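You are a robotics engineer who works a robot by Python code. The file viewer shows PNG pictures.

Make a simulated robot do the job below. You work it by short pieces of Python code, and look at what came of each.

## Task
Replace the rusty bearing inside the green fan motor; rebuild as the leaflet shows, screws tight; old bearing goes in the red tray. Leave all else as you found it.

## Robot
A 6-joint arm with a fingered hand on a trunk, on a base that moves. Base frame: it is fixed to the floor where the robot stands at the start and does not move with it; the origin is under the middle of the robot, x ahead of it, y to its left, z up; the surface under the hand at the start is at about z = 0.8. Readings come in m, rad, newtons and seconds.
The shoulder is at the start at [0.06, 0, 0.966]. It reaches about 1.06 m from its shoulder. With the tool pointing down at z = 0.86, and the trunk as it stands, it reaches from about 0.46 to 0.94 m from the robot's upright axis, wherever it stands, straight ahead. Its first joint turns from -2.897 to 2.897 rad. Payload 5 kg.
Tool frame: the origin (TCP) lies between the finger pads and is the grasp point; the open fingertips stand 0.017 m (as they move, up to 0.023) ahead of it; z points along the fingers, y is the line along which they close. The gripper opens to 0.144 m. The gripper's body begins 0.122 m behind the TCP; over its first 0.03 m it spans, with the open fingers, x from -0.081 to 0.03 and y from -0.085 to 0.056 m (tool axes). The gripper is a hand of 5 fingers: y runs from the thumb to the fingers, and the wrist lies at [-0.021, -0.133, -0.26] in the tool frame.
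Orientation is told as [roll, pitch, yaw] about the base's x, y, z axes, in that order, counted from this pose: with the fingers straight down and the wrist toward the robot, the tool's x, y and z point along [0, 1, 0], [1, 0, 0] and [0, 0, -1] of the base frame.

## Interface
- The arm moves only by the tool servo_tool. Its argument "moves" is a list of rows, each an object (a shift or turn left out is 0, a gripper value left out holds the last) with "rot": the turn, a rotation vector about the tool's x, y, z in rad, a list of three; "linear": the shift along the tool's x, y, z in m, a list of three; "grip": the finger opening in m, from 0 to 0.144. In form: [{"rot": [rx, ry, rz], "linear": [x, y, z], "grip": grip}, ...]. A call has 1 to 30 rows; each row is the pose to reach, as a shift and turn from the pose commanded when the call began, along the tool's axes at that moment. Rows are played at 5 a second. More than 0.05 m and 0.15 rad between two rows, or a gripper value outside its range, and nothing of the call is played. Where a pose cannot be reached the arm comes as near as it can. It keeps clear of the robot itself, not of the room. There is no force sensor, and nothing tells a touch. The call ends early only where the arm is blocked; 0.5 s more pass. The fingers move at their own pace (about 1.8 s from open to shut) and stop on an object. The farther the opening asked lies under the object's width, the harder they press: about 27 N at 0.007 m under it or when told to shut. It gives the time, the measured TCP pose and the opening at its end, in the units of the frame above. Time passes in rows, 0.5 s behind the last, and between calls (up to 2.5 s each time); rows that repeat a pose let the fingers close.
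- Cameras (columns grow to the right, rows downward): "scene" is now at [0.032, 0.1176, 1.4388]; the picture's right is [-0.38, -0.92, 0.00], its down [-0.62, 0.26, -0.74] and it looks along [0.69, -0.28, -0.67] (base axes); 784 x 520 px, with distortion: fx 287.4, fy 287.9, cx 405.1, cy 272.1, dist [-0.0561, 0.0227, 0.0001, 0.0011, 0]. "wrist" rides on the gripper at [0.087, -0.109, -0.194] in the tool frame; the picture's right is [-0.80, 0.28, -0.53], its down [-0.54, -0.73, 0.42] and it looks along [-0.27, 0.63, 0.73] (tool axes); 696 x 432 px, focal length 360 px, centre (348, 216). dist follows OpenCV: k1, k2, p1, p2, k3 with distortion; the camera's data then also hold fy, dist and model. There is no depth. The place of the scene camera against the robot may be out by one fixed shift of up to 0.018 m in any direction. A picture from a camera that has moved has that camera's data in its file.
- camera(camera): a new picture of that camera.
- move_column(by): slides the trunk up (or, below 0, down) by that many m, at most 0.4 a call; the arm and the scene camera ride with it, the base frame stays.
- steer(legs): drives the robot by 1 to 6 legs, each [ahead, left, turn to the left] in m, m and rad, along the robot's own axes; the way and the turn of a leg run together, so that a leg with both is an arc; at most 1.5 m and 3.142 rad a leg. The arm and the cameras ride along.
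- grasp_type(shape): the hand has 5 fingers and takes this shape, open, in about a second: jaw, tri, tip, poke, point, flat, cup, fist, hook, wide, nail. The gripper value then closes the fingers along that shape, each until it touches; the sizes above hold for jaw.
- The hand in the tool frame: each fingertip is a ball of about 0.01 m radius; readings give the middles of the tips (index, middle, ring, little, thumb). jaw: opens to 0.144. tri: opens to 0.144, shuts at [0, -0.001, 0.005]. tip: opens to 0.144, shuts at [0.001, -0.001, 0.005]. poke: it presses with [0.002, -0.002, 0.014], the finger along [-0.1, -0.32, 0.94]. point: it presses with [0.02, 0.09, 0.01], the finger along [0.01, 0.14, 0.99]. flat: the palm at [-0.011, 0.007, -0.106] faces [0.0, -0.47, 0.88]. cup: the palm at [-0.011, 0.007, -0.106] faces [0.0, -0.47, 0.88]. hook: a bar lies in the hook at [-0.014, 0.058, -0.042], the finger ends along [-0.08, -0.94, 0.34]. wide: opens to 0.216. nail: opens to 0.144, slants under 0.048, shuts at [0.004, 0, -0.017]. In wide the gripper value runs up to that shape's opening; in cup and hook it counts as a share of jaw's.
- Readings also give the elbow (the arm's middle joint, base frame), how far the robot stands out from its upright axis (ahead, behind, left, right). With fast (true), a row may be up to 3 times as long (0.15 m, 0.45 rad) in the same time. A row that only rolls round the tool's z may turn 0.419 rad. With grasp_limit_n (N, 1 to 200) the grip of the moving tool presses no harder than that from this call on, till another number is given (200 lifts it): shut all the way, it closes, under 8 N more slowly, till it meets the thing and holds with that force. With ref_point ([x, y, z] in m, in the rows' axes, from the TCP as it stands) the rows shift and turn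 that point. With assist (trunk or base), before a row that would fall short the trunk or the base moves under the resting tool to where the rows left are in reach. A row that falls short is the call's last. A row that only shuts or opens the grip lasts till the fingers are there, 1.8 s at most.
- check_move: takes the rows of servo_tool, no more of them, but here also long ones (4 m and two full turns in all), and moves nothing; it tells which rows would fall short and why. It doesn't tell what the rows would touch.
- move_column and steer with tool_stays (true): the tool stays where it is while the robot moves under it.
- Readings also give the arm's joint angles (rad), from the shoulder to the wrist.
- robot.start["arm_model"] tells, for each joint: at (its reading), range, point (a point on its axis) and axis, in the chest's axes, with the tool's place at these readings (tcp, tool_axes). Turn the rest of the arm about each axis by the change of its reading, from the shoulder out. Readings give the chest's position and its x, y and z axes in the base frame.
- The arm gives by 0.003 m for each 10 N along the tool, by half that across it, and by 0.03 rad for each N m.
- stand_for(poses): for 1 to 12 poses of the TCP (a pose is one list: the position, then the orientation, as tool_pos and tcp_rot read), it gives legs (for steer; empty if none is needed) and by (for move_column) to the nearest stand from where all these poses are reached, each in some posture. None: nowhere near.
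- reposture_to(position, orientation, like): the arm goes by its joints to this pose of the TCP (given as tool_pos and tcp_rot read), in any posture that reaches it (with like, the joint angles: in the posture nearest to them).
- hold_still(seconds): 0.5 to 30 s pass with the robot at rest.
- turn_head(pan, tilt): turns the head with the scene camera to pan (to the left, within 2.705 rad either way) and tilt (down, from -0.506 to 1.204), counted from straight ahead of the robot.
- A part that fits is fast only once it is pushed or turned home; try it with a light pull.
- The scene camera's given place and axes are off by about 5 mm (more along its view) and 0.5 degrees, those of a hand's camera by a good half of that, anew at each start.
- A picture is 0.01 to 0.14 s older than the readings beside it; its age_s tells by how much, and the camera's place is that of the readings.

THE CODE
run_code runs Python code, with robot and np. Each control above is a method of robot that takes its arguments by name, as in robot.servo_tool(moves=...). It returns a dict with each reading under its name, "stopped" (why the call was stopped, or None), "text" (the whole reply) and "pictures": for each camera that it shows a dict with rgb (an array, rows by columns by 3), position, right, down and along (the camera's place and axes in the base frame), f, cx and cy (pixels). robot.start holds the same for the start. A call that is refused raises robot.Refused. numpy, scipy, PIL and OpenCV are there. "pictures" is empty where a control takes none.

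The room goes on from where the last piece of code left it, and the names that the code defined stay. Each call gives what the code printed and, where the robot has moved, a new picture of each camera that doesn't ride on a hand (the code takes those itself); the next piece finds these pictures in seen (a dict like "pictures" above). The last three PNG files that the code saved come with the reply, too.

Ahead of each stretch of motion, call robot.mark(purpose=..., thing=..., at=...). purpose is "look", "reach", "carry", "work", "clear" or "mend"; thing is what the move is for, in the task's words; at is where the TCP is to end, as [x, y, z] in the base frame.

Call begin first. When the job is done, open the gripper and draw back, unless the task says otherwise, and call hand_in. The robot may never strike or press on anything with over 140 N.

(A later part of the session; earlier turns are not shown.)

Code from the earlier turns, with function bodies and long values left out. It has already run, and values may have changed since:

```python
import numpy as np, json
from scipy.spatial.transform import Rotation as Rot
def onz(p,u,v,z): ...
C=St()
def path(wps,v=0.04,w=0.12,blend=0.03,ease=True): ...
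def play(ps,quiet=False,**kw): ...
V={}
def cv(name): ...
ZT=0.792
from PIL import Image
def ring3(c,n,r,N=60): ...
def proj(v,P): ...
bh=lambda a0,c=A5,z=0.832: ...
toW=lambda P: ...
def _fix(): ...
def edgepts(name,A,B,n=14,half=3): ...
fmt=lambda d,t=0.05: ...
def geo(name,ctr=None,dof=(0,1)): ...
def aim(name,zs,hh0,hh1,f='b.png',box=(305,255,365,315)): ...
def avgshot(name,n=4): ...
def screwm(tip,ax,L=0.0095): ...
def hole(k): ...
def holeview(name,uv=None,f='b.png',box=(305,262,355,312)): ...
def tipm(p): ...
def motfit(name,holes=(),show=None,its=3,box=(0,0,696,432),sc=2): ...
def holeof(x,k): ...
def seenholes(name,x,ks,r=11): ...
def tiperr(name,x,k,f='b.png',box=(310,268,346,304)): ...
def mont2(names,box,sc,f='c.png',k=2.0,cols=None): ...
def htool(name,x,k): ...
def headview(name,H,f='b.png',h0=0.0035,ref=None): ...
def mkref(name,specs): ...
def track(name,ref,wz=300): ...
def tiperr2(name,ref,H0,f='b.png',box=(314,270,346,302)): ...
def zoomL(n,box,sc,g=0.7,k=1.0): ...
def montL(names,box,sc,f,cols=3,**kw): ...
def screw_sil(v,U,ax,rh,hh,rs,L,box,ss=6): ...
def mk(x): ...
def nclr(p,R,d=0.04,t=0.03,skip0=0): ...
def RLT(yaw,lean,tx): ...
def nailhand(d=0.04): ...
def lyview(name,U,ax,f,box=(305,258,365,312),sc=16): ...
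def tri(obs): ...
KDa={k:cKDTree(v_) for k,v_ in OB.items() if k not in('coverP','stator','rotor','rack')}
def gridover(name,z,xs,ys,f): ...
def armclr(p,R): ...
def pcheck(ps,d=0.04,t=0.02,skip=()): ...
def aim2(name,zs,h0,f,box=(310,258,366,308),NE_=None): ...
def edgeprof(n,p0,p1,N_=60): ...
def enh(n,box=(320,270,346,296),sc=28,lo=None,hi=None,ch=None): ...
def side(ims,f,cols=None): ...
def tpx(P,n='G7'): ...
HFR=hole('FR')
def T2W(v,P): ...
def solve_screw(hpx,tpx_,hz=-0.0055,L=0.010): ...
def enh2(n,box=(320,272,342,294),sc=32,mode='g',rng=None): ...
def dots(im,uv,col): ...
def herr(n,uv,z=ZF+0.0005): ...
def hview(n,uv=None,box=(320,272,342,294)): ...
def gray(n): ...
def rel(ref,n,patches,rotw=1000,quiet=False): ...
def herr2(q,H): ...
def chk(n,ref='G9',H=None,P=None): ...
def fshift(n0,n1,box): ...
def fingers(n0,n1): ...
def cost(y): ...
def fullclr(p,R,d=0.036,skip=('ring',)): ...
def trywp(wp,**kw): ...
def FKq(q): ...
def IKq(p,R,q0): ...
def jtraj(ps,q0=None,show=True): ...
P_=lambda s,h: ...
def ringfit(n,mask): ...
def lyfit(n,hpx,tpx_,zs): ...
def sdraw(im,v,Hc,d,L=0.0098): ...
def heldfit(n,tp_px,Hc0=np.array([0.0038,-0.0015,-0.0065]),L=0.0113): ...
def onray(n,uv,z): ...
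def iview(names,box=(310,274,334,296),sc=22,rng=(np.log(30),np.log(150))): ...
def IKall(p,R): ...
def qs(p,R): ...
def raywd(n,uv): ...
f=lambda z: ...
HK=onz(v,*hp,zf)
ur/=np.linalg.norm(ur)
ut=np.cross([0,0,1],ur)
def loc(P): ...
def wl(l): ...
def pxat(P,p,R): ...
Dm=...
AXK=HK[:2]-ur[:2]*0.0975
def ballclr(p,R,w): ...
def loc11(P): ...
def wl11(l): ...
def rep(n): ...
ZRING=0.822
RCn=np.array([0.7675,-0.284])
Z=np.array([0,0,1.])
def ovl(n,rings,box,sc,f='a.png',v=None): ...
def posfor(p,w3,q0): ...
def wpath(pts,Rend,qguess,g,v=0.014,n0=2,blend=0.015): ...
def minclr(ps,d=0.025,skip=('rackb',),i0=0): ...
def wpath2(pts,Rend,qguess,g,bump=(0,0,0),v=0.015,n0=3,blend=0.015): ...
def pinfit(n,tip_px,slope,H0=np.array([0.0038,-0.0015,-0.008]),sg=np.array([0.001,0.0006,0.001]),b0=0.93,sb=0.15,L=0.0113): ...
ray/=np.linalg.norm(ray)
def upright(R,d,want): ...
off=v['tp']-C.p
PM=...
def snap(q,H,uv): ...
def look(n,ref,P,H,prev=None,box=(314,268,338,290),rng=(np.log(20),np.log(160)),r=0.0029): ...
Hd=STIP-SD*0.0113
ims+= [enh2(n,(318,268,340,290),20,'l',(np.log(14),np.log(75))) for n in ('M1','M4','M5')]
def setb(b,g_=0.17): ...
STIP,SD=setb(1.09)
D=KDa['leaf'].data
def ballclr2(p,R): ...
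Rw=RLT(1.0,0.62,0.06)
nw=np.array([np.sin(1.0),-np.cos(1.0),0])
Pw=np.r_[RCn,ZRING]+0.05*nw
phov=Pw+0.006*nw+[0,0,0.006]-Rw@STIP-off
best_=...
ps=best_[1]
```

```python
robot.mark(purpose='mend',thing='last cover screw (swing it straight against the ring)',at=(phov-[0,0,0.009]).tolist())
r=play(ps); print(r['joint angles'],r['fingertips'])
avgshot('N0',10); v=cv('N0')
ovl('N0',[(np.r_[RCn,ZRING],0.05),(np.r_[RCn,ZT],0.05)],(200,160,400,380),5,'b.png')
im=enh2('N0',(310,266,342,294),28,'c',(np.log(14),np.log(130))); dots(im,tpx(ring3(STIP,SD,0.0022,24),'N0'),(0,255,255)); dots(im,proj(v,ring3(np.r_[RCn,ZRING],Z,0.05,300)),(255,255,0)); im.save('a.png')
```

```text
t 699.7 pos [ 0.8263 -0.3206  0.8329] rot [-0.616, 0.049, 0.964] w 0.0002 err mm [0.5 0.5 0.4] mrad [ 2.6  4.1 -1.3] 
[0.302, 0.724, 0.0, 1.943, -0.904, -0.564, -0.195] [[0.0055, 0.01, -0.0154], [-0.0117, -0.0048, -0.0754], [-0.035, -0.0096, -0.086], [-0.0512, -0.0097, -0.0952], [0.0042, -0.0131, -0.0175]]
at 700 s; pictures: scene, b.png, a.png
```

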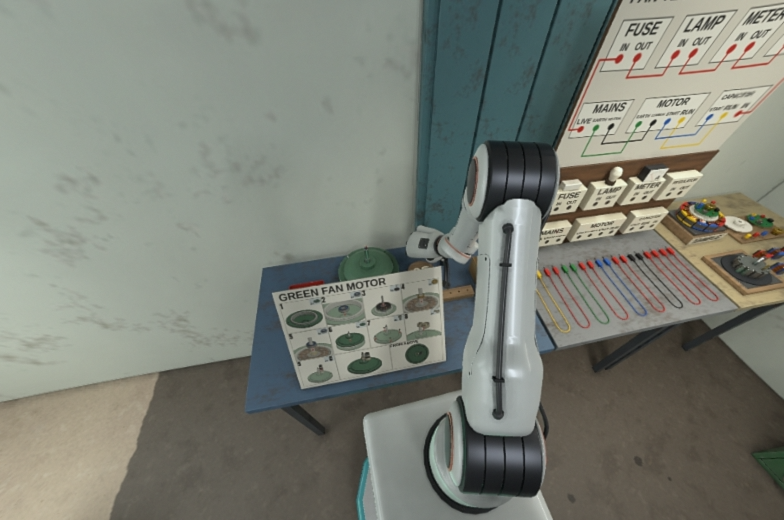

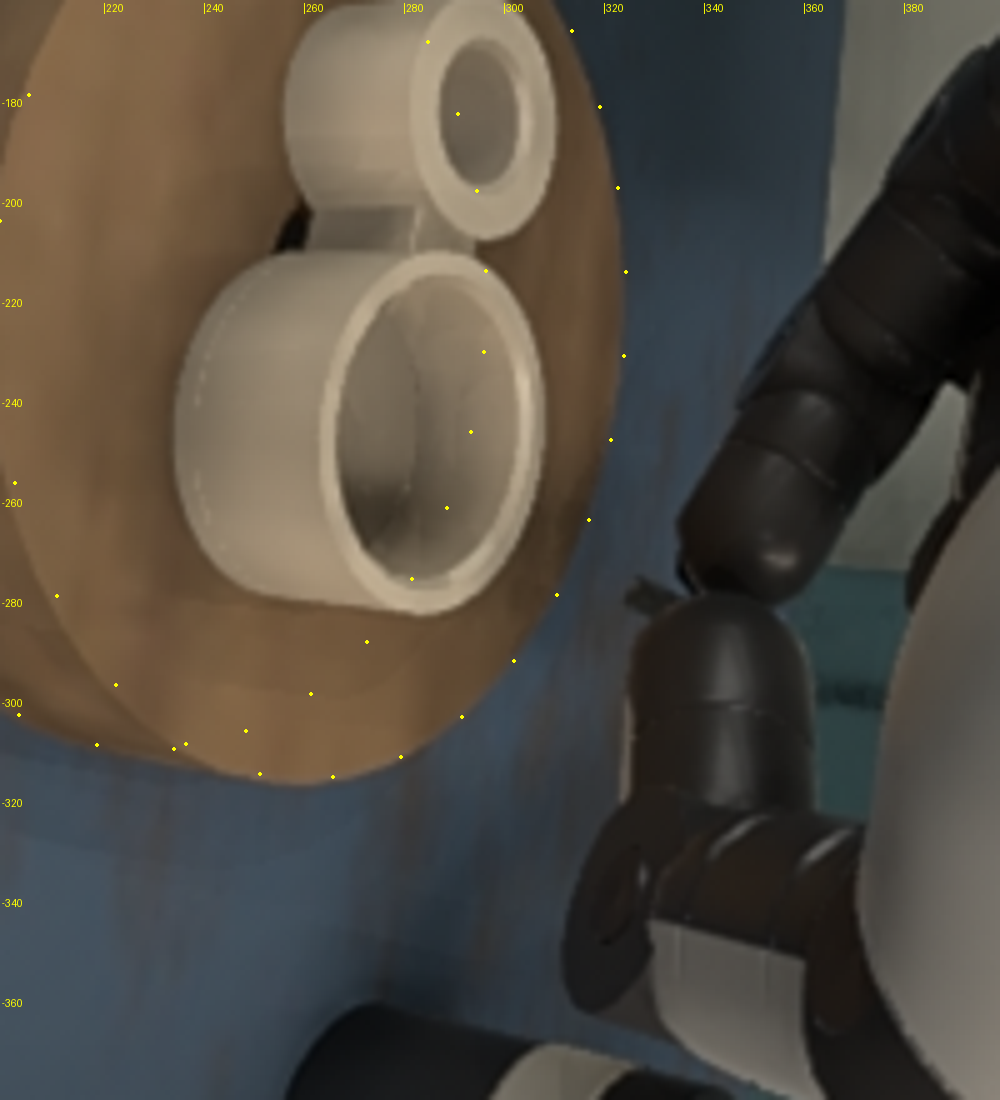

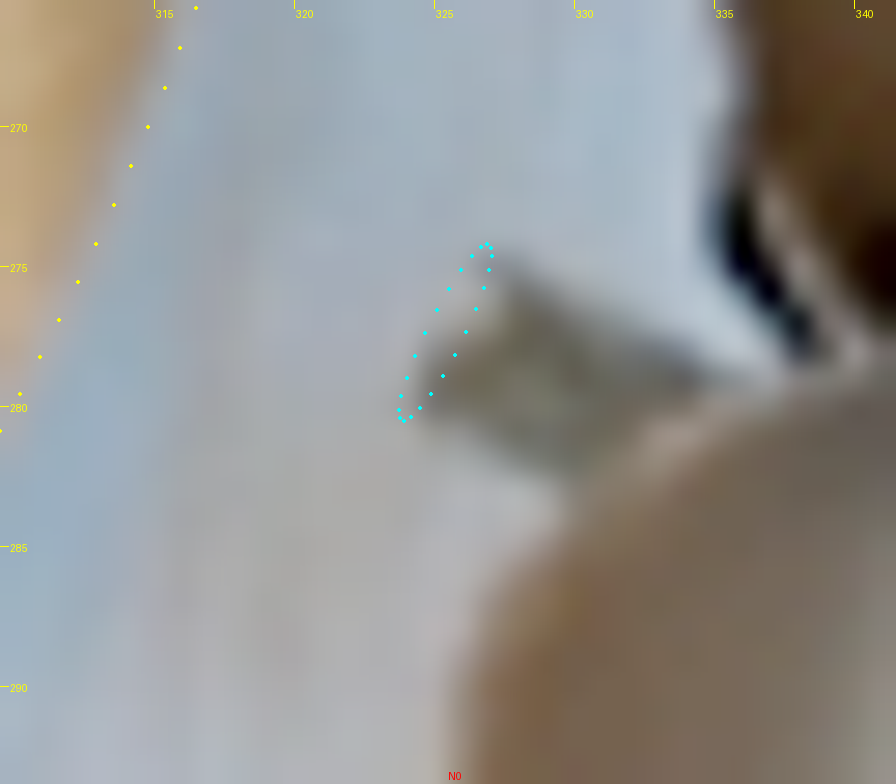

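```python
offn=v['tp']-C.p; Rm=v['tR']
Hw=lambda r_,z_: Pw+(r_-0.0003)*nw+np.array([0,0,z_])-Rm@Hd-offn+np.cross(Z,nw)*((v['tp']+Rm@Hd-Pw)@np.cross(Z,nw))
h0=v['tp']+Rm@Hd-Pw; print(h0@nw,h0[2])
ps=path([(Hw(0.0095,0.0074),Rw,0.0),(Hw(0.0022,0.0074),Rw,0.0)],v=0.002,blend=0.001)
play(ps)
avgshot('N1',6)
play(path([(Hw(0.0032,0.010),Rw,0.0),(Hw(0.006,0.021),Rw,0.0)],v=0.004,blend=0.001))
avgshot('N2',10); print(C.last['fingertips'])
ims=[enh2(n,(314,268,342,294),16,'c',(np.log(14),np.log(130))) for n in ('N0','N1','N2','N2')]
T_,d=setb(0.58); dots(ims[-1],tpx(ring3(T_,d,0.0022,24),'N0'),(0,255,255)); side(ims,'a.png',2)
```

```text
0.011453214236855323 0.015272309163336772
t 701.6 pos [ 0.8186 -0.3168  0.8269] rot [-0.617, 0.048, 0.965] w 0.0003 err mm [ 0.8 -0.9  2.2] mrad [ 2.9  2.7 -0.3] 
t 702.8 pos [ 0.822  -0.3165  0.8396] rot [-0.616, 0.049, 0.966] w 0.0004 err mm [1.  1.5 1.3] mrad [2.6 4.1 0.7] 
[[0.0055, 0.01, -0.0154], [-0.0117, -0.0048, -0.0754], [-0.0344, -0.0093, -0.0867], [-0.0512, -0.0097, -0.0952], [0.0038, -0.0132, -0.0179]]
at 703 s; pictures: scene, a.png
```

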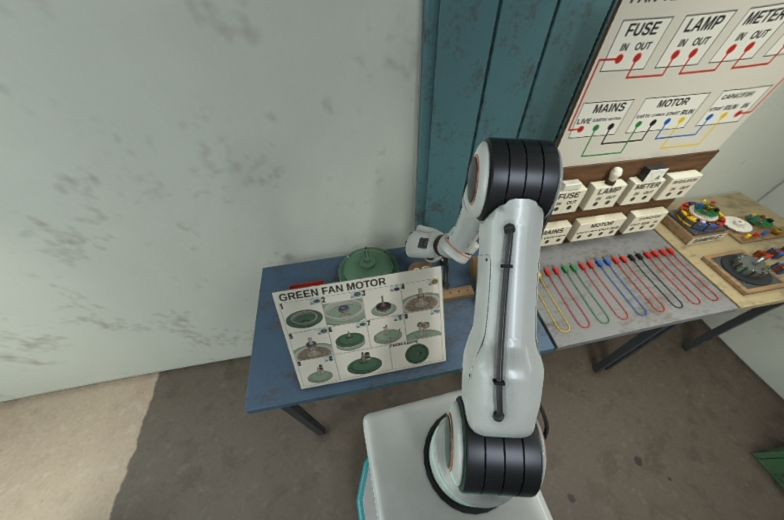

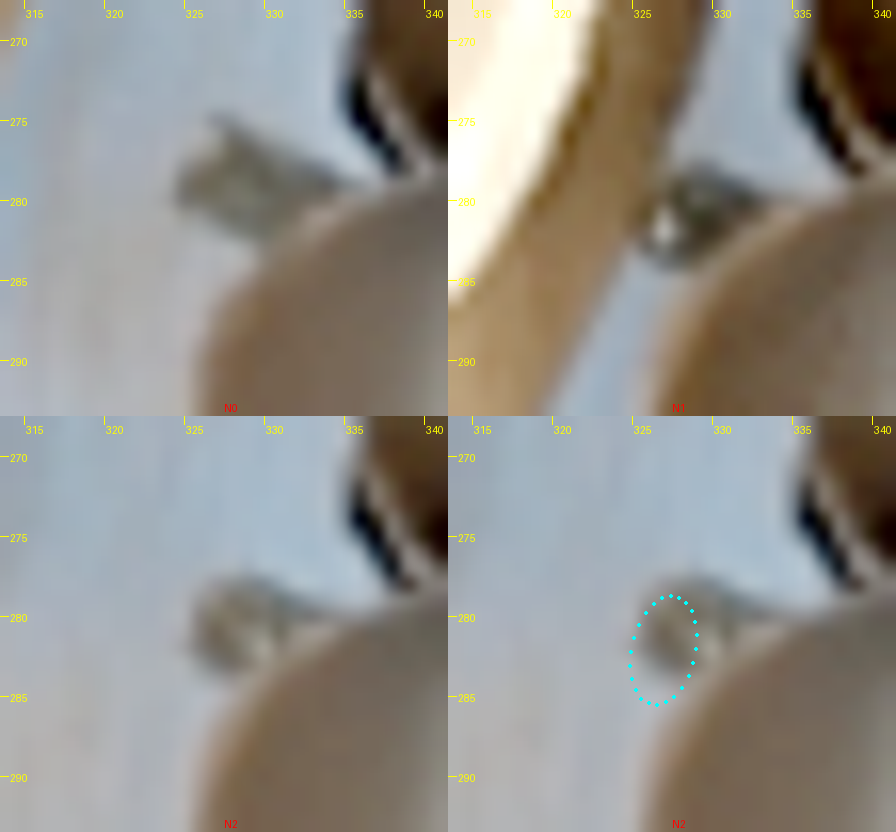

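```python
ps=path([(Hw(0.005,0.0072),Rw,0.0),(Hw(0.0007,0.0072),Rw,0.0)],v=0.0025,blend=0.001)
play(ps+[ps[-1]])
play(path([(Hw(0.002,0.010),Rw,0.0),(Hw(0.005,0.024),Rw,0.0)],v=0.005,blend=0.001))
avgshot('N3',12); print(C.last['fingertips'])
ims=[enh2(n,(318,270,340,292),20,'c',(np.log(20),np.log(110))) for n in ('N2','N3','N3')]
T_,d=setb(0.58); dots(ims[-1],tpx(ring3(T_,d,0.0022,24),'N0'),(0,255,255)); side(ims,'a.png',3)
print(V['N3']['rgb'][275:289,322:336,2])
```

```text
t 704.9 pos [ 0.817  -0.3169  0.8264] rot [-0.616, 0.049, 0.966] w 0.0004 err mm [ 0.5 -1.8  1.9] mrad [2.6 4.1 0.7] 
t 706.3 pos [ 0.8204 -0.3187  0.843 ] rot [-0.616, 0.049, 0.966] w 0.0004 err mm [ 0.3 -1.2  1.7] mrad [2.6 4.1 0.7] 
[[0.0055, 0.01, -0.0154], [-0.0117, -0.0048, -0.0754], [-0.0344, -0.0093, -0.0867], [-0.0512, -0.0097, -0.0952], [0.0038, -0.0132, -0.0179]]
[[70 72 72 73 76 77 79 80 81 80 80 82 82 68]
 [71 71 70 72 75 76 79 81 82 80 80 81 83 81]
 [71 70 70 72 75 76 79 82 82 81 81 82 82 83]
 [70 69 70 72 76 76 78 79 81 81 83 82 82 82]
 [69 68 69 72 74 72 63 58 69 73 79 79 80 78]
 [68 68 69 72 63 47 38 36 40 39 40 48 63 55]
 [67 68 69 70 49 37 38 31 23 28 44 46 39 30]
 [67 68 70 66 40 26 36 41 29 30 37 32 26 24]
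 [68 68 71 67 37 26 46 61 44 30 27 25 24 24]
 [68 69 73 69 40 24 31 43 32 25 24 24 24 24]
 [68 69 74 73 54 37 36 32 24 23 24 24 24 24]
 [67 70 74 75 65 45 33 25 21 22 23 24 24 25]
 [67 70 75 72 56 39 28 21 20 22 23 24 24 25]
 [67 71 75 70 49 32 24 20 21 22 23 24 25 25]]
at 706 s; pictures: scene, a.png
```

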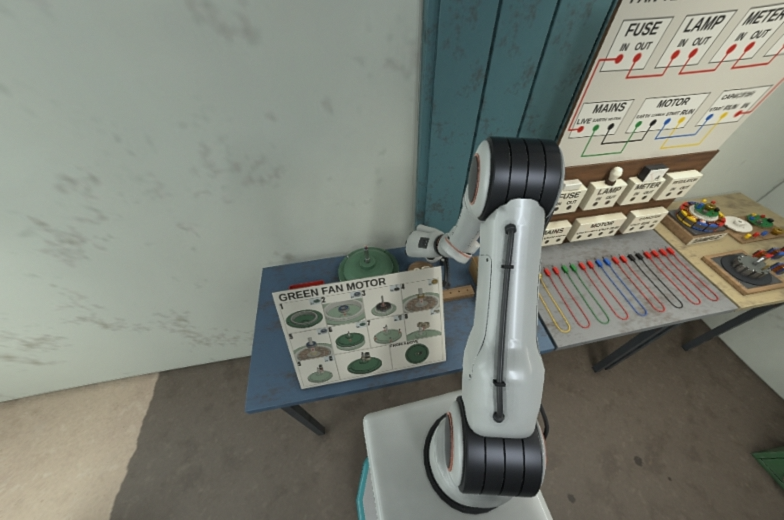

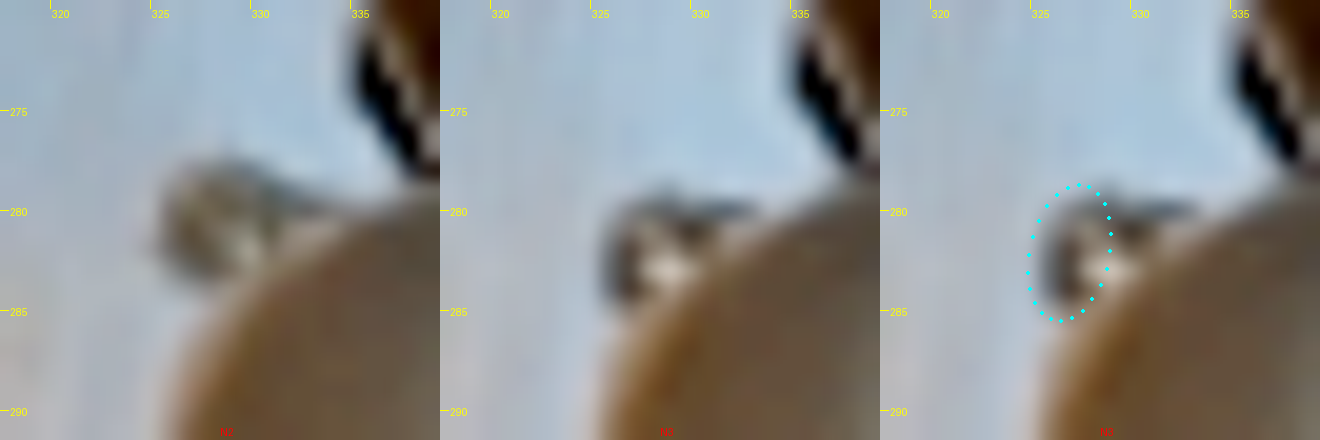

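```python
T_,SD=setb(0.52)
vv=cv('N3'); Tw=snap(vv,vv['tp']+vv['tR']@T_,(327.7,282.7)); STIP=vv['tR'].T@(Tw-vv['tp']); print(T_*1000,STIP*1000)
Rf=RLT(0.77,0.29,0.05); a=Rf@SD; print('axis',a@ur,a@ut)
print(ballclr2(HK-[0,0,0.003]-Rf@STIP,Rf),ballclr2(HK-[0,0,0.0045]-Rf@STIP,Rf))
HF=np.r_[HFR[:2],0.8395]+np.array([0.0002,0.0010,0]); print(HF)
phov=HF+[0,0,0.011]+0.002*ur-Rf@STIP-np.array([0,0,0.001])
print(pxat(HF,phov,Rf))
ps=path([(np.array([0.832,-0.30,0.868]),RLT(0.97,0.58,0.05),0.0),(np.array([0.872,-0.21,0.872]),RLT(0.82,0.36,0.03),0.0),(phov+[0,0,0.008],Rf,0.0),(phov,Rf,0.0)],v=0.013,w=0.08,blend=0.012)
print(pcheck(ps,0.025,0.03)); jt=jtraj(ps)
```

```text
[8.849  0.3129 1.6408] [8.7255 0.3876 1.5508]
axis -0.22630787238409175 0.11940871995942995
[0.3, 4.1, 3.1, 7.3] [0.0, 2.6, 2.4, 5.8]
[ 0.8768 -0.1731  0.8395]
[[315.473  282.3747]]
15 {'ring': (0.024, [0.822, -0.314, 0.846]), 'holder': (0.023, [0.822, -0.314, 0.846]), 'dome': (0.012, [0.883, -0.181, 0.853]), 'wall': (0.018, [0.883, -0.181, 0.859])} every row is in reach
({'ring': (0.024, [0.822, -0.314, 0.846]), 'holder': (0.023, [0.822, -0.314, 0.846]), 'dome': (0.012, [0.883, -0.181, 0.853]), 'wall': (0.018, [0.883, -0.181, 0.859])}, 'every row is in reach')
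end [ 0.04  0.77  0.    1.65 -1.89 -0.31  1.24] min|q5| 0.31 max step [0.02 0.02 0.   0.03 0.11 0.03 0.15] q4 range -1.92 -0.91 q6 range -0.19 1.26
at 706 s; pictures: scene
```

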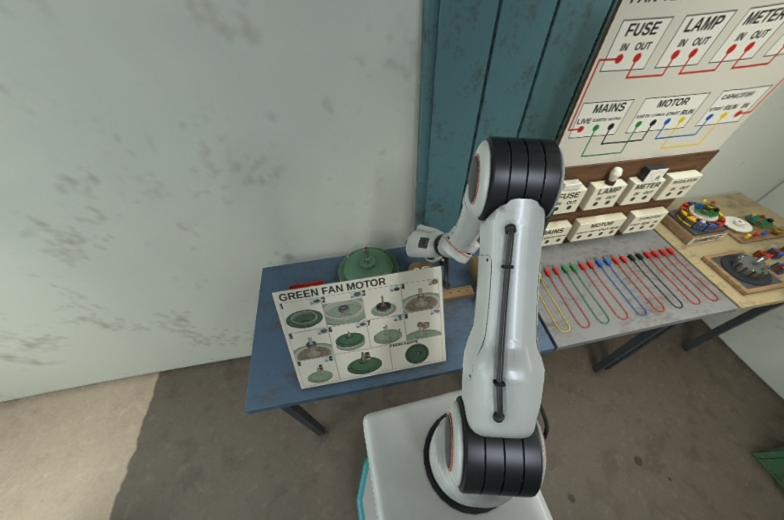

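```python
robot.mark(purpose='carry',thing='last cover screw',at=(HF-[0,0,0.004]-Rf@STIP).tolist())
r=play(ps); print(r['joint angles'],r['fingertips'])
avgshot('P0',12); v=cv('P0')
Image.fromarray(V['P0']['rgb']).resize((1392,864),Image.BICUBIC).save('b.png')
im=enh2('P0',(306,268,340,296),28,'c',(np.log(14),np.log(130))); dots(im,tpx(ring3(STIP,SD,0.0022,24),'P0'),(0,255,255)); dots(im,proj(v,ring3(HF,Z,0.003,24)),(255,255,0)); im.save('a.png')
```

```text
t 709.8 pos [ 0.8821 -0.18    0.8558] rot [-0.295, 0.046, 0.756] w 0.0004 err mm [-1.3  0.5  2.3] mrad [-2.1 -4.6  0.5] 
[0.038, 0.77, 0.0, 1.653, -1.881, -0.305, 1.225] [[0.0055, 0.01, -0.0154], [-0.0117, -0.0048, -0.0754], [-0.0344, -0.0093, -0.0867], [-0.0512, -0.0097, -0.0952], [0.0038, -0.0132, -0.0179]]
at 710 s; pictures: scene, b.png, a.png
```

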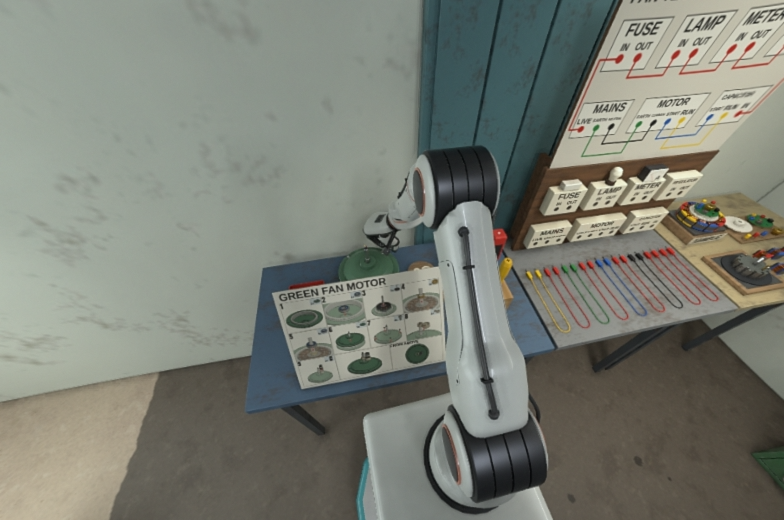

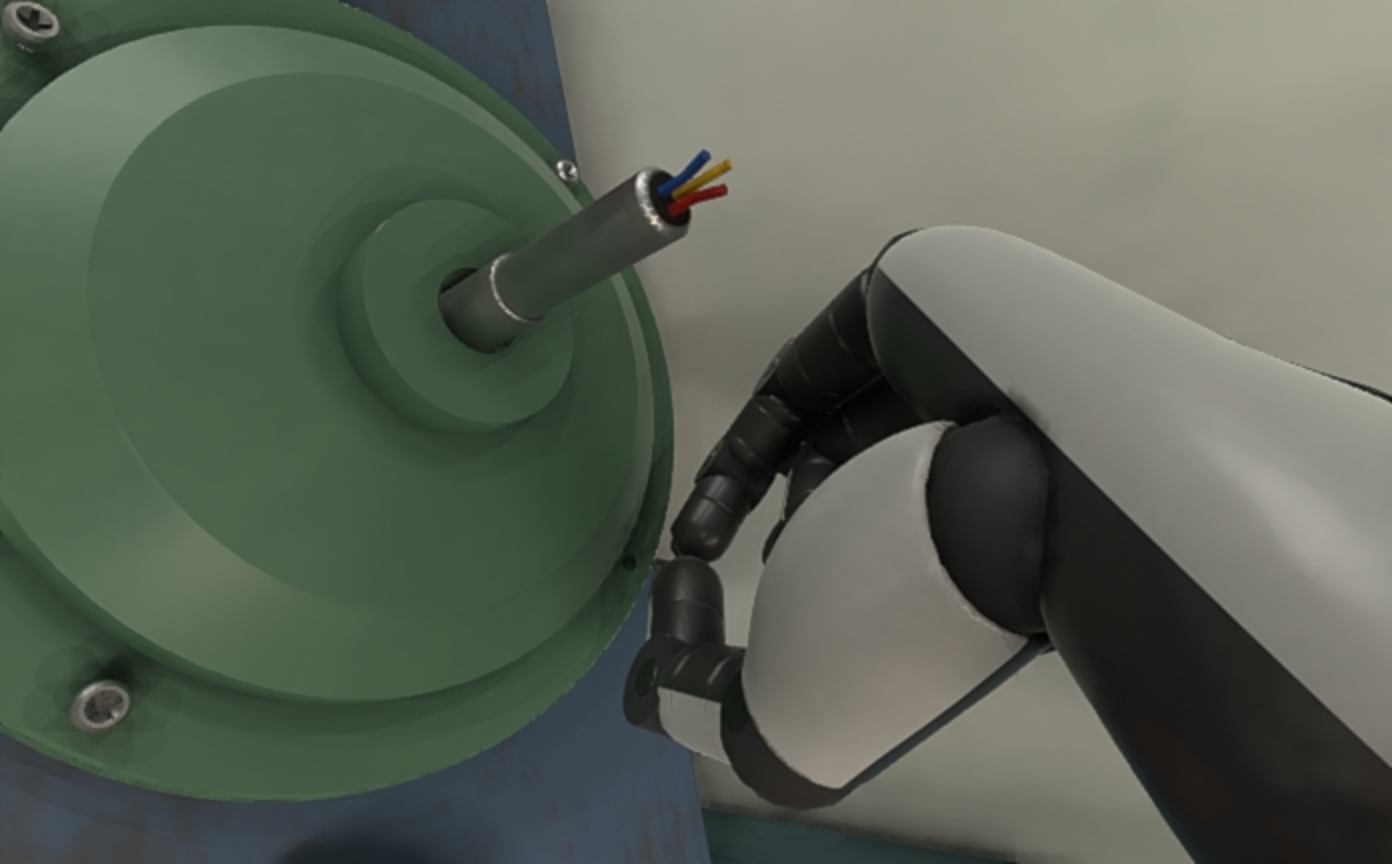

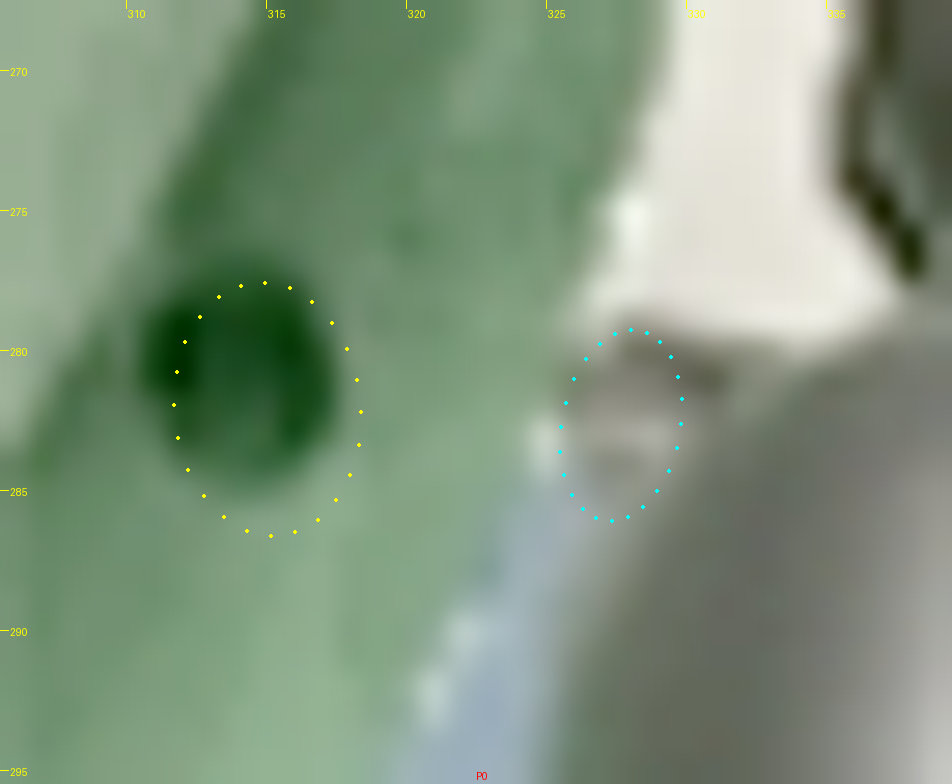

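```python
HP0=onz(v,314.1,280.9,0.8395); print(HP0)
PP0=[(16,11,0.846,9),(50,352,0.846,13),(283,86,0.846,6),(330,101,0.943,11),(252,143,0.9,10),(228,150,0.8802,12),(178,150,0.874,10),(235,212,0.874,10),(150,398,0.839,10),(48,120,0.86,10),(190,348,0.85,10),(278,40,0.80,10),(262,360,0.839,10),(322,200,0.85,12),(300,305,0.85,9),(110,36,0.86,10)]
los=ray(v,327.7,282.7); losz=los/-los[2]; print(losz,losz@ur,losz@ut)
e=herr2(v,HP0)
tgt=C.p+e-losz*0.003
play(path([(tgt+[0,0,0.003],C.R,0.0),(tgt,C.R,0.0)],v=0.003,blend=0.001))
q,e=look('P1','P0',PP0,HP0,'P0',box=(316,271,340,293),rng=(np.log(14),np.log(110)))
```

```text
[ 0.8762 -0.1722  0.8395]
[ 0.959  -0.1383 -1.    ] 0.7485728863964615 0.6151714803986197
hole px [314.1 280.9] tip px [327.7 282.7] hole-tip [ -0.67   2.47 -11.74]
t 711.1 pos [ 0.8799 -0.178   0.846 ] rot [-0.295, 0.046, 0.756] w 0.0004 err mm [ 0.  -0.4  1.2] mrad [-2.1 -4.6  0.5] 
P1 corr mm [-1.3  -0.26  1.67] mrad [-0.8 -1.6  1.8] patch res [0.35, 0.24, 0.33, 0.25, 0.3, 0.23, 0.54, 0.25, 0.37, 0.28, 0.2, 0.14, 0.35, 0.28, 0.86, 0.19]
hole px [326.5  282.17] tip px [327.7 282.7] hole-tip [ 2.84  0.04 -3.95]
P0 P1 index [ 0.09 -0.05] thumb [-0.04 -0.02]
at 711 s; pictures: scene, a.png
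```

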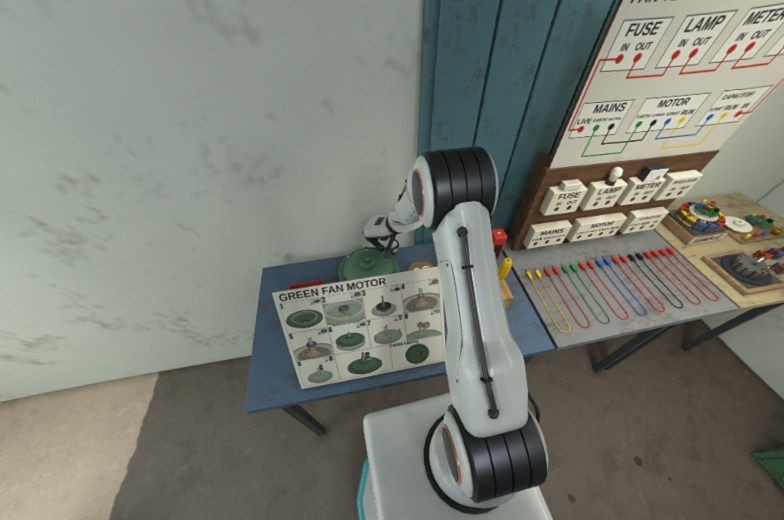

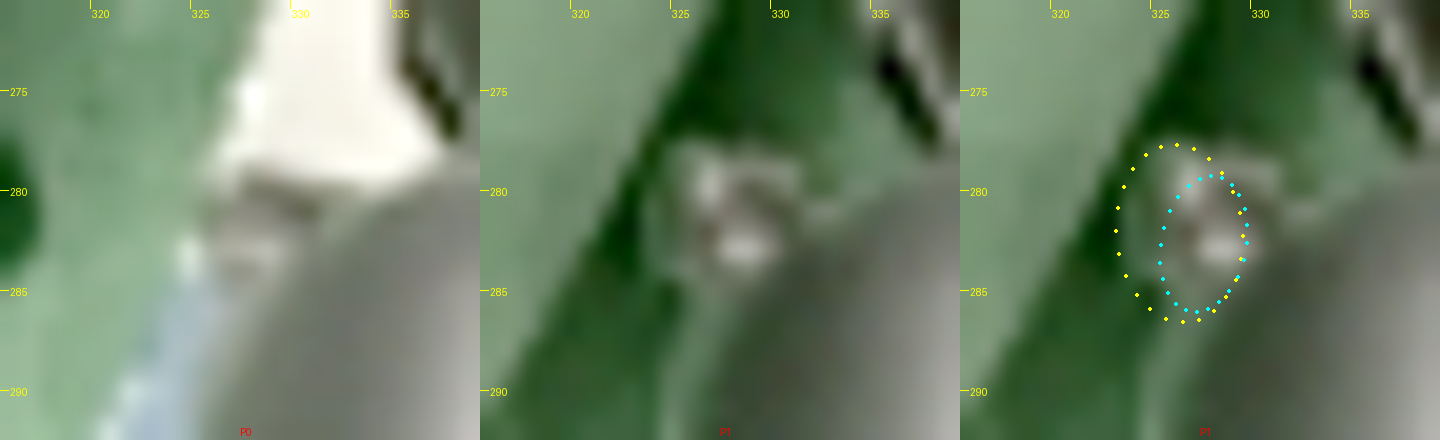

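```python
tgt=C.p+e-losz*0.0012
play(path([(tgt,C.R,0.0)],v=0.0017,ease=False))
q,e=look('P2','P0',PP0,HP0,'P1',box=(316,271,340,293),rng=(np.log(14),np.log(110)))
```

```text
t 711.8 pos [ 0.8823 -0.1773  0.8431] rot [-0.293, 0.046, 0.756] w 0.0004 err mm [0.7 0.1 1.1] mrad [-0.6 -3.2  0.4] 
P2 corr mm [-1.05 -0.22  0.58] mrad [-1.3 -2.   0.8] patch res [0.73, 0.21, 0.34, 0.3, 0.28, 0.23, 0.46, 0.24, 0.22, 0.3, 0.2, 0.17, 0.44, 0.31, 1.25, 0.15]
hole px [328.09 283.11] tip px [327.7 282.7] hole-tip [ 0.95 -0.43 -0.72]
P1 P2 index [ 0.04 -0.03] thumb [-0.01 -0.03]
at 712 s; pictures: scene, a.png
```

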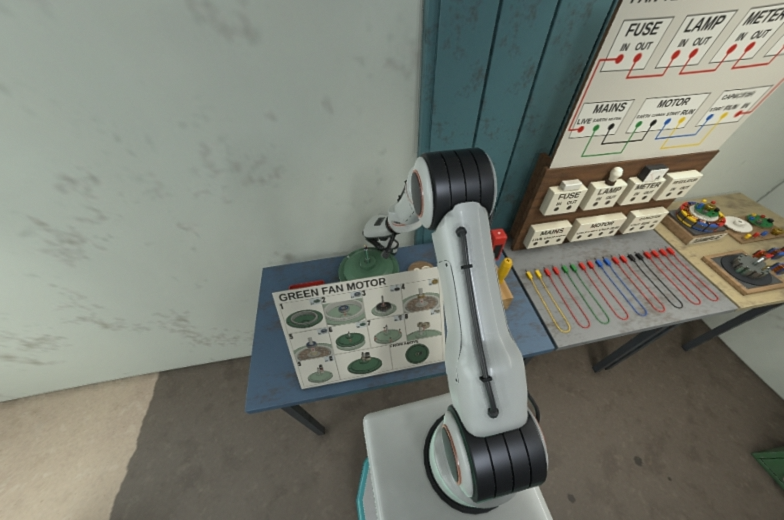

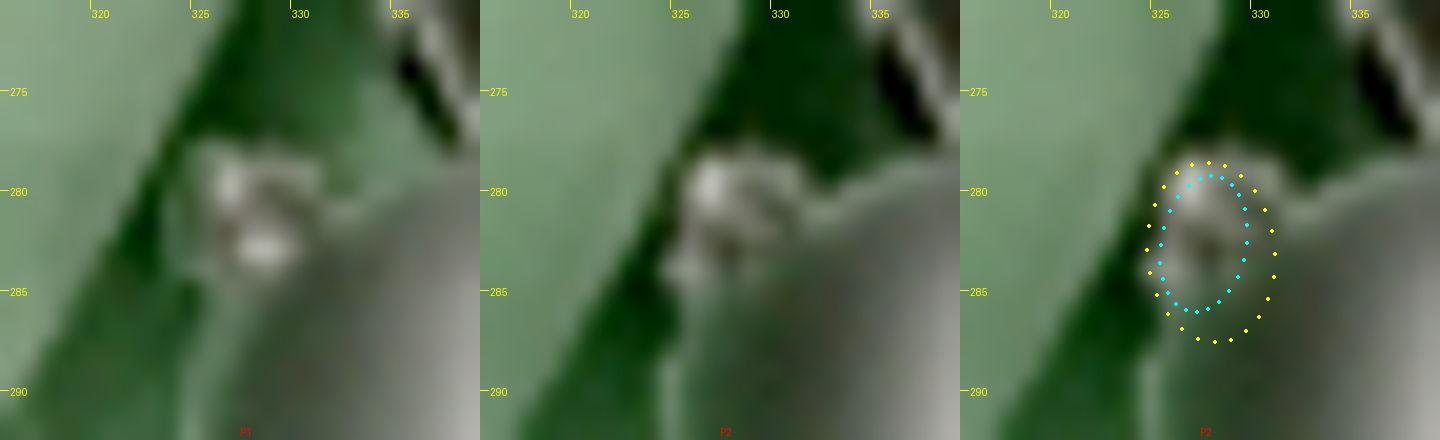

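```python
for n in ('P0','P1','P2'):
    print(n); a=V[n]['rgb'][275:288,321:335].astype(int); 
    for y in range(a.shape[0]): print(275+y,' '.join('%3d'%x for x in a[y,:,0]),' | ',' '.join('%3d'%x for x in a[y,:,1]-a[y,:,0]))
```

```text
P0
275  31  32  33  32  34  31  53 107  99  96  98  98 100 102  |   11  12  12  12  12  11   9   6   2  -1  -2  -2  -2  -2
276  29  32  34  33  36  35  53 102  97  94  97  98  99 102  |   12  12  12  12  12  11   8   5   1  -1  -2  -2  -2  -2
277  31  33  35  36  37  40  65  95  95  96  98  98  98 101  |   12  12  13  13  12   9   6   2   0  -2  -2  -2  -2  -2
278  33  35  38  38  38  51  87  94  90  96  98 101 102 103  |   12  13  12  13  11   9   5   2  -1  -2  -1  -2  -2  -2
279  32  35  39  39  43  57  69  54  60  72  84  93 100 104  |   12  13  14  13  11   7   3   1  -2  -1  -1  -1  -1  -1
280  34  36  38  38  41  45  51  35  33  36  42  45  52  65  |   13  13  13  13  10   6   2   1   0   0   0   1   1   1
281  35  37  39  40  39  36  38  38  35  29  27  37  41  37  |   13  13  13  12  10   5   2   0   0   0   1   2   2   3
282  37  38  41  43  47  39  45  44  42  37  33  38  35  30  |   13  14  14  12   9   4   0   0   0   1   1   3   3   3
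283  40  42  42  49  72  51  51  55  57  44  35  33  30  30  |   14  13  14  12   8   4   1   0   1   1   2   3   3   2
284  42  42  42  47  66  50  42  43  49  39  32  31  29  29  |   13  14  14  12   9   5   2   1   1   2   2   2   2   2
285  40  41  41  44  52  49  44  45  42  34  30  29  28  29  |   14  14  14  12   9   6   3   2   2   3   2   2   2   2
286  40  41  42  47  50  54  49  43  36  32  29  29  29  30  |   14  14  12  11   9   5   4   3   3   2   3   1   1   1
287  41  41  41  49  51  51  46  40  33  30  29  28  29  31  |   14  14  12  10   8   6   4   3   2   2   2   2   1   1
P1
275  34  33  34  30  18   9  10  11  12  14  15  16  18  24  |    9   9   8   7   7   7   5   6   7   6   7   8   8   8
276  33  32  32  26  11   8   9  11  12  14  15  17  19  25  |    9   8   8   7   7   6   6   6   6   6   8   8   8   8
277  32  32  32  18  10  12  11  11  14  13  15  18  20  25  |    8   8   7   6   6   6   6   5   5   6   7   7   8   9
278  29  31  28  12  17  26  26  20  23  20  19  20  24  26  |    8   7   7   6   7   6   5   4   4   4   5   6   8   9
279  29  30  17  12  19  28  44  36  33  34  32  22  23  26  |    8   7   7   7   7   5   4   2   2   2   5   6   7   8
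280  29  26  10  15  18  30  52  34  24  26  30  22  22  29  |    8   7   7   7   6   4   1   0   1   2   3   5   6   6
281  29  17   8  19  18  26  35  32  27  22  22  29  32  27  |    7   6   7   7   5   3   1  -1   1   1   2   3   4   5
282  25  10   8  18  18  23  25  37  37  29  21  25  25  24  |    8   7   6   7   6   3   0   0   0   0   3   3   4   3
283  15   9   9  18  20  25  28  50  53  36  22  20  21  22  |    7   7   7   7   6   3   1   0   1   0   2   2   3   2
284  14  12  10  16  22  29  26  31  34  24  18  18  20  21  |    6   6   7   8   7   4   3   2   2   2   3   2   2   1
285  14  13  13  14  13  22  28  26  23  19  18  18  20  22  |    6   6   7   8   6   6   4   3   3   3   2   2   2   2
286  14  14  14  14  12  20  26  23  19  17  17  18  20  23  |    7   6   7   7   7   7   6   5   3   3   3   3   2   2
287  14  14  14  13  15  23  24  20  17  16  18  19  21  24  |    8   8   7   7   7   7   6   6   4   4   3   3   2   2
P2
275  34  33  33  32  29  27  16   9   9   9   9  10  10  11  |   10  10   9   9   8   7   7   5   5   5   5   5   5   4
276  34  34  32  30  29  24  12   9  10   9   9  10  10  11  |   10  10   9   9   8   7   6   5   4   5   5   5   5   5
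277  33  32  32  30  29  17   8   9  12  10   9   9   9  11  |   10   9   9   8   7   5   5   4   4   4   5   5   5   5
278  31  30  32  31  26  14  19  18  22  16  14  10  10  10  |    9   9   8   7   6   4   3   2   3   4   3   4   4   5
279  30  29  31  29  17  24  49  38  32  32  30  15   9  13  |    9   9   8   7   5   3   2   2   2   2   4   3   5   5
280  29  29  31  26  14  34  59  37  26  26  32  22  18  28  |    9   9   9   6   4   2   0   1   1   2   3   3   4   4
281  28  30  31  18  14  29  41  35  29  21  22  30  32  28  |   10   9   8   6   4   1   0   0   1   2   2   4   4   3
282  28  30  27  11  12  28  25  25  29  26  20  25  24  23  |    9   8   8   6   3   0   1   1   1   1   3   3   4   2
283  28  28  17   8  18  32  24  18  22  21  20  19  20  20  |    9   8   7   5   3   1   1   1   2   2   2   3   2   2
284  28  23   9  10  27  38  28  19  24  20  17  17  18  19  |    9   7   7   5   4   3   2   3   3   4   4   3   2   2
285  27  14   7   8  16  29  26  20  20  18  16  17  18  19  |    8   6   6   5   4   4   4   4   4   3   3   2   1   1
286  18  10   9   8  11  23  21  17  17  16  16  17  18  19  |    8   7   6   6   6   6   6   5   4   3   2   2   1   2
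287  13   9  10   8  11  21  18  16  15  14  15  16  18  20  |    7   7   6   7   6   6   6   5   4   4   3   2   1   1
at 712 s; pictures: none, as the robot has not moved
```

```python
vv=cv('P2'); Tw=snap(vv,vv['tp']+vv['tR']@STIP,(327.7,282.2)); STIP=vv['tR'].T@(Tw-vv['tp']); e=herr2(q,HP0)
lat=e+losz*e[2]; print(lat*1000)
play([(C.p+lat*0.85,C.R,0.0),(C.p+lat*0.85+losz*(-e[2]+0.0001),C.R,0.0)])
q,e=look('P3','P0',PP0,HP0,'P2',box=(316,271,340,293),rng=(np.log(10),np.log(80)))
```

```text
hole px [328.09 283.11] tip px [327.7 282.2] hole-tip [ 0.88 -0.74 -0.74]
[ 0.1673 -0.6395  0.    ]
t 712.6 pos [ 0.883  -0.1791  0.8433] rot [-0.295, 0.046, 0.756] w 0.0004 err mm [ 0.5 -1.   2.1] mrad [-2.1 -4.6  0.5] 
P3 corr mm [-0.76 -0.15  0.69] mrad [-0.4 -1.7  0.9] patch res [1.26, 0.27, 0.35, 0.23, 0.34, 0.19, 0.49, 0.28, 0.29, 0.31, 0.2, 0.13, 0.41, 0.28, 0.8, 0.2]
hole px [326.08 282.06] tip px [327.7 282.2] hole-tip [-0.91  0.36 -0.5 ]
P2 P3 index [0.   0.02] thumb [0.03 0.04]
at 713 s; pictures: scene, a.png
```

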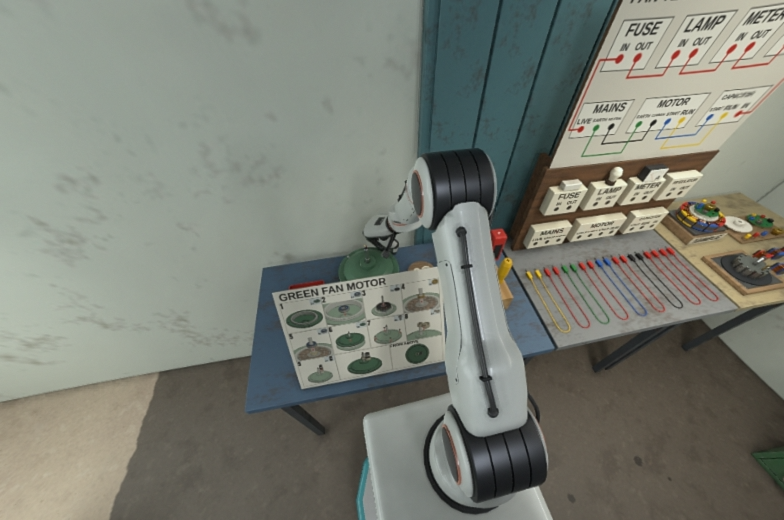

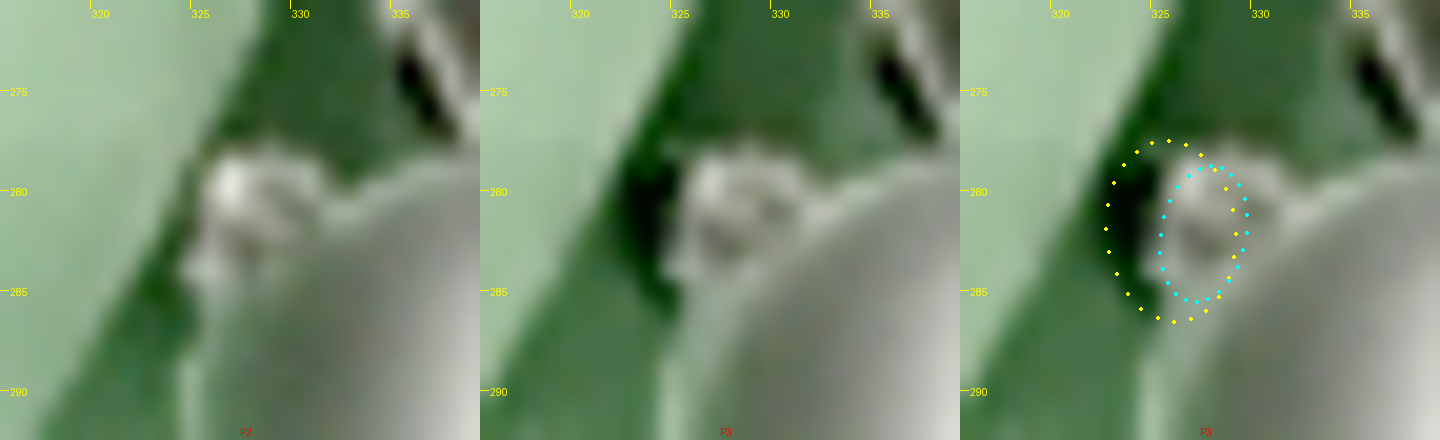

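```python
b_=np.array([-0.0006,0.0002,0])
play([(C.p+b_,C.R,0.0),(C.p+b_+[0,0,-0.0007],C.R,0.0)])
q,e=look('P4','P0',PP0,HP0,'P3',box=(316,271,340,293),rng=(np.log(10),np.log(80)))
```

```text
t 713.1 pos [ 0.8841 -0.1785  0.843 ] rot [-0.295, 0.046, 0.756] w 0.0004 err mm [ 2.2 -0.6  2.5] mrad [-2.1 -4.6  0.5] 
P4 corr mm [-1.07  0.14  0.85] mrad [-0.5 -2.5  1.8] patch res [1.28, 0.27, 0.37, 0.3, 0.34, 0.22, 0.47, 0.24, 0.46, 0.34, 0.19, 0.14, 0.54, 0.3, 1.04, 0.18]
hole px [327.01 283.08] tip px [327.7 282.2] hole-tip [-1.05 -0.36  0.29]
P3 P4 index [0.02 0.  ] thumb [0.02 0.01]
at 713 s; pictures: scene, a.png
```

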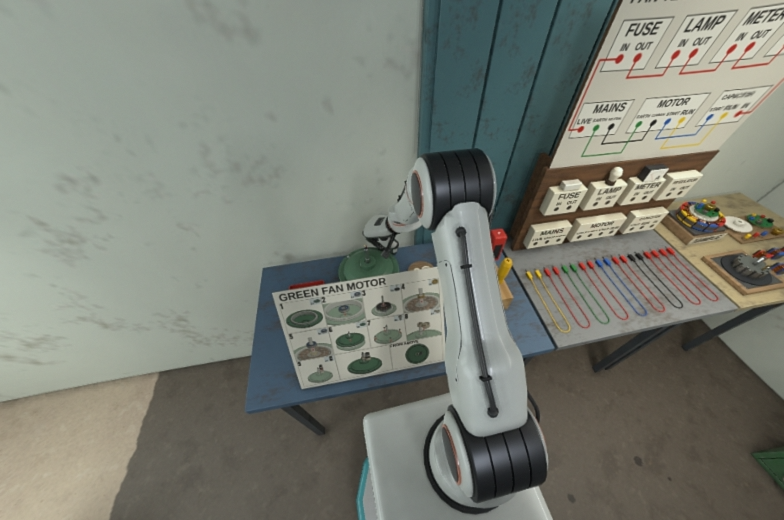

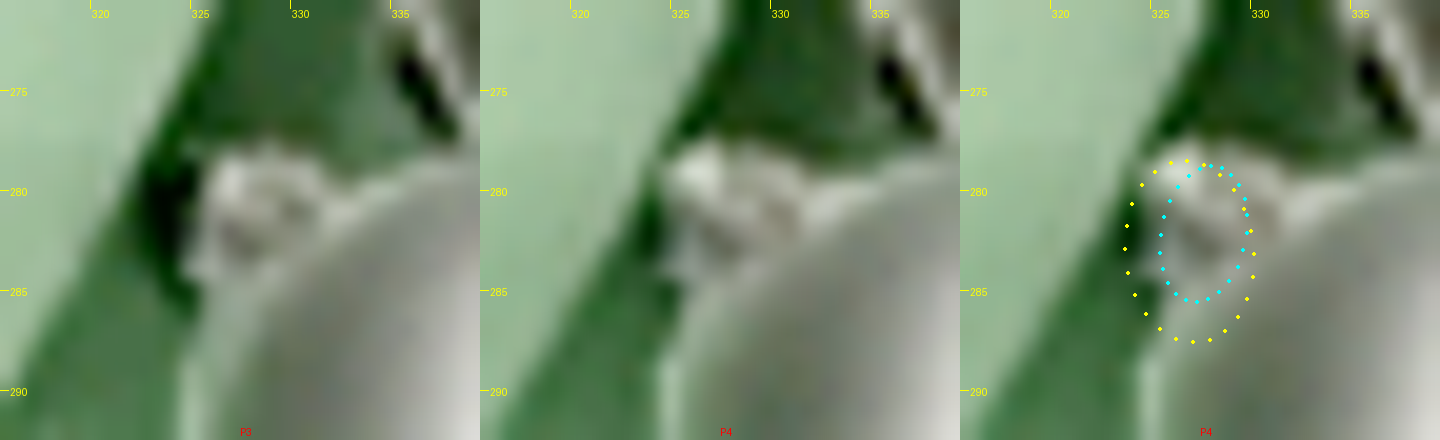

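```python
def pivot(db):
    global STIP,SD
    Rq=Rot.from_rotvec([0,db,0]).as_matrix(); h=STIP-0.0113*SD; SD=Rq@SD; STIP=h+0.0113*SD; print('tip px',tpx(STIP))
pivot(0.06)
b_=np.array([-0.0004,-0.0007,0])
play([(C.p+b_,C.R,0.0)])
q,e=look('P5','P0',PP0,HP0,'P4',box=(316,271,340,293),rng=(np.log(10),np.log(80)))
```

```text
tip px [[327.255  281.6141]]
t 713.7 pos [ 0.8825 -0.1781  0.8414] rot [-0.293, 0.046, 0.756] w 0.0004 err mm [1.  0.5 0.9] mrad [-0.6 -3.2  0.4] 
P5 corr mm [-1.27  0.15  2.22] mrad [ 0.1 -2.9  0.8] patch res [1.21, 0.26, 0.4, 0.28, 0.37, 0.23, 0.54, 0.26, 0.22, 0.43, 0.22, 0.16, 0.38, 0.3, 1.31, 0.17]
hole px [328.58 282.33] tip px [327.25 281.61] hole-tip [ 0.82 -0.68  0.21]
P4 P5 index [ 0.04 -0.04] thumb [-0.01 -0.01]
at 714 s; pictures: scene, a.png
```

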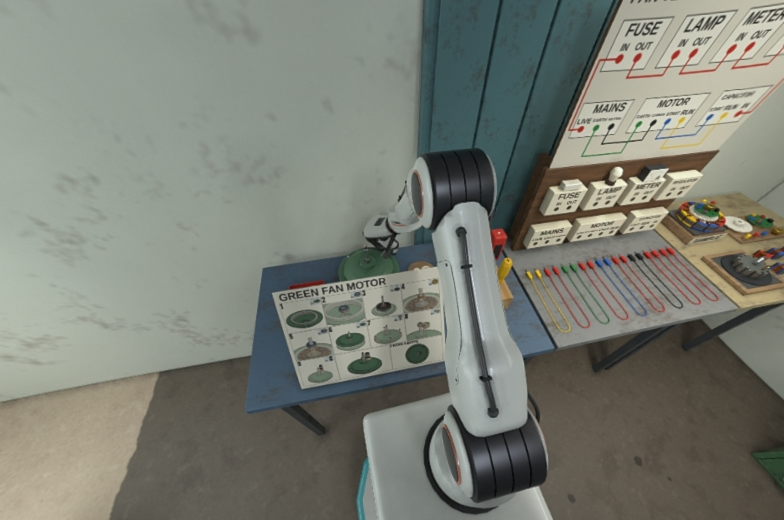

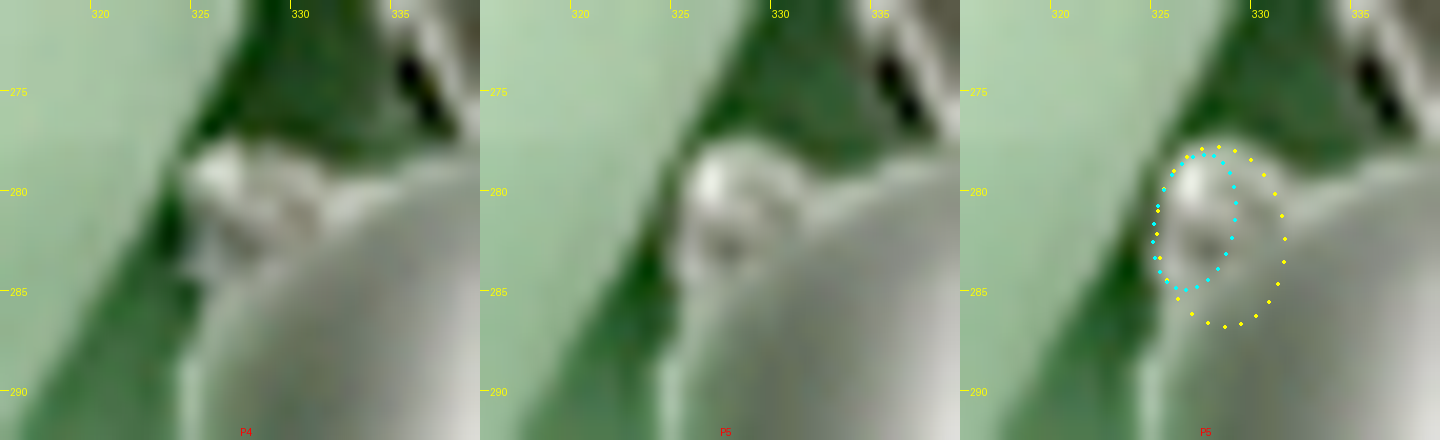

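```python
pivot(-0.06)
b_=np.array([0.0004,-0.0001,-0.0011])
play([(C.p+b_,C.R,0.0)])
q,e=look('P6','P0',PP0,HP0,'P5',box=(316,271,340,293),rng=(np.log(10),np.log(80)))
```

```text
tip px [[327.7 282.2]]
t 714.1 pos [ 0.8833 -0.1783  0.8415] rot [-0.295, 0.046, 0.756] w 0.0004 err mm [1.4 0.4 2.1] mrad [-2.1 -4.6  0.5] 
P6 corr mm [-1.4  -0.37  0.55] mrad [-0.5 -2.   0.6] patch res [1.4, 0.23, 0.41, 0.23, 0.38, 0.26, 0.45, 0.35, 0.48, 0.27, 0.22, 0.14, 0.43, 0.34, 1.32, 0.19]
hole px [329.13 281.11] tip px [327.7 282.2] hole-tip [-0.18  0.6   1.71]
P5 P6 index [ 0.05 -0.01] thumb [0.01 0.03]
at 714 s; pictures: scene, a.png
```

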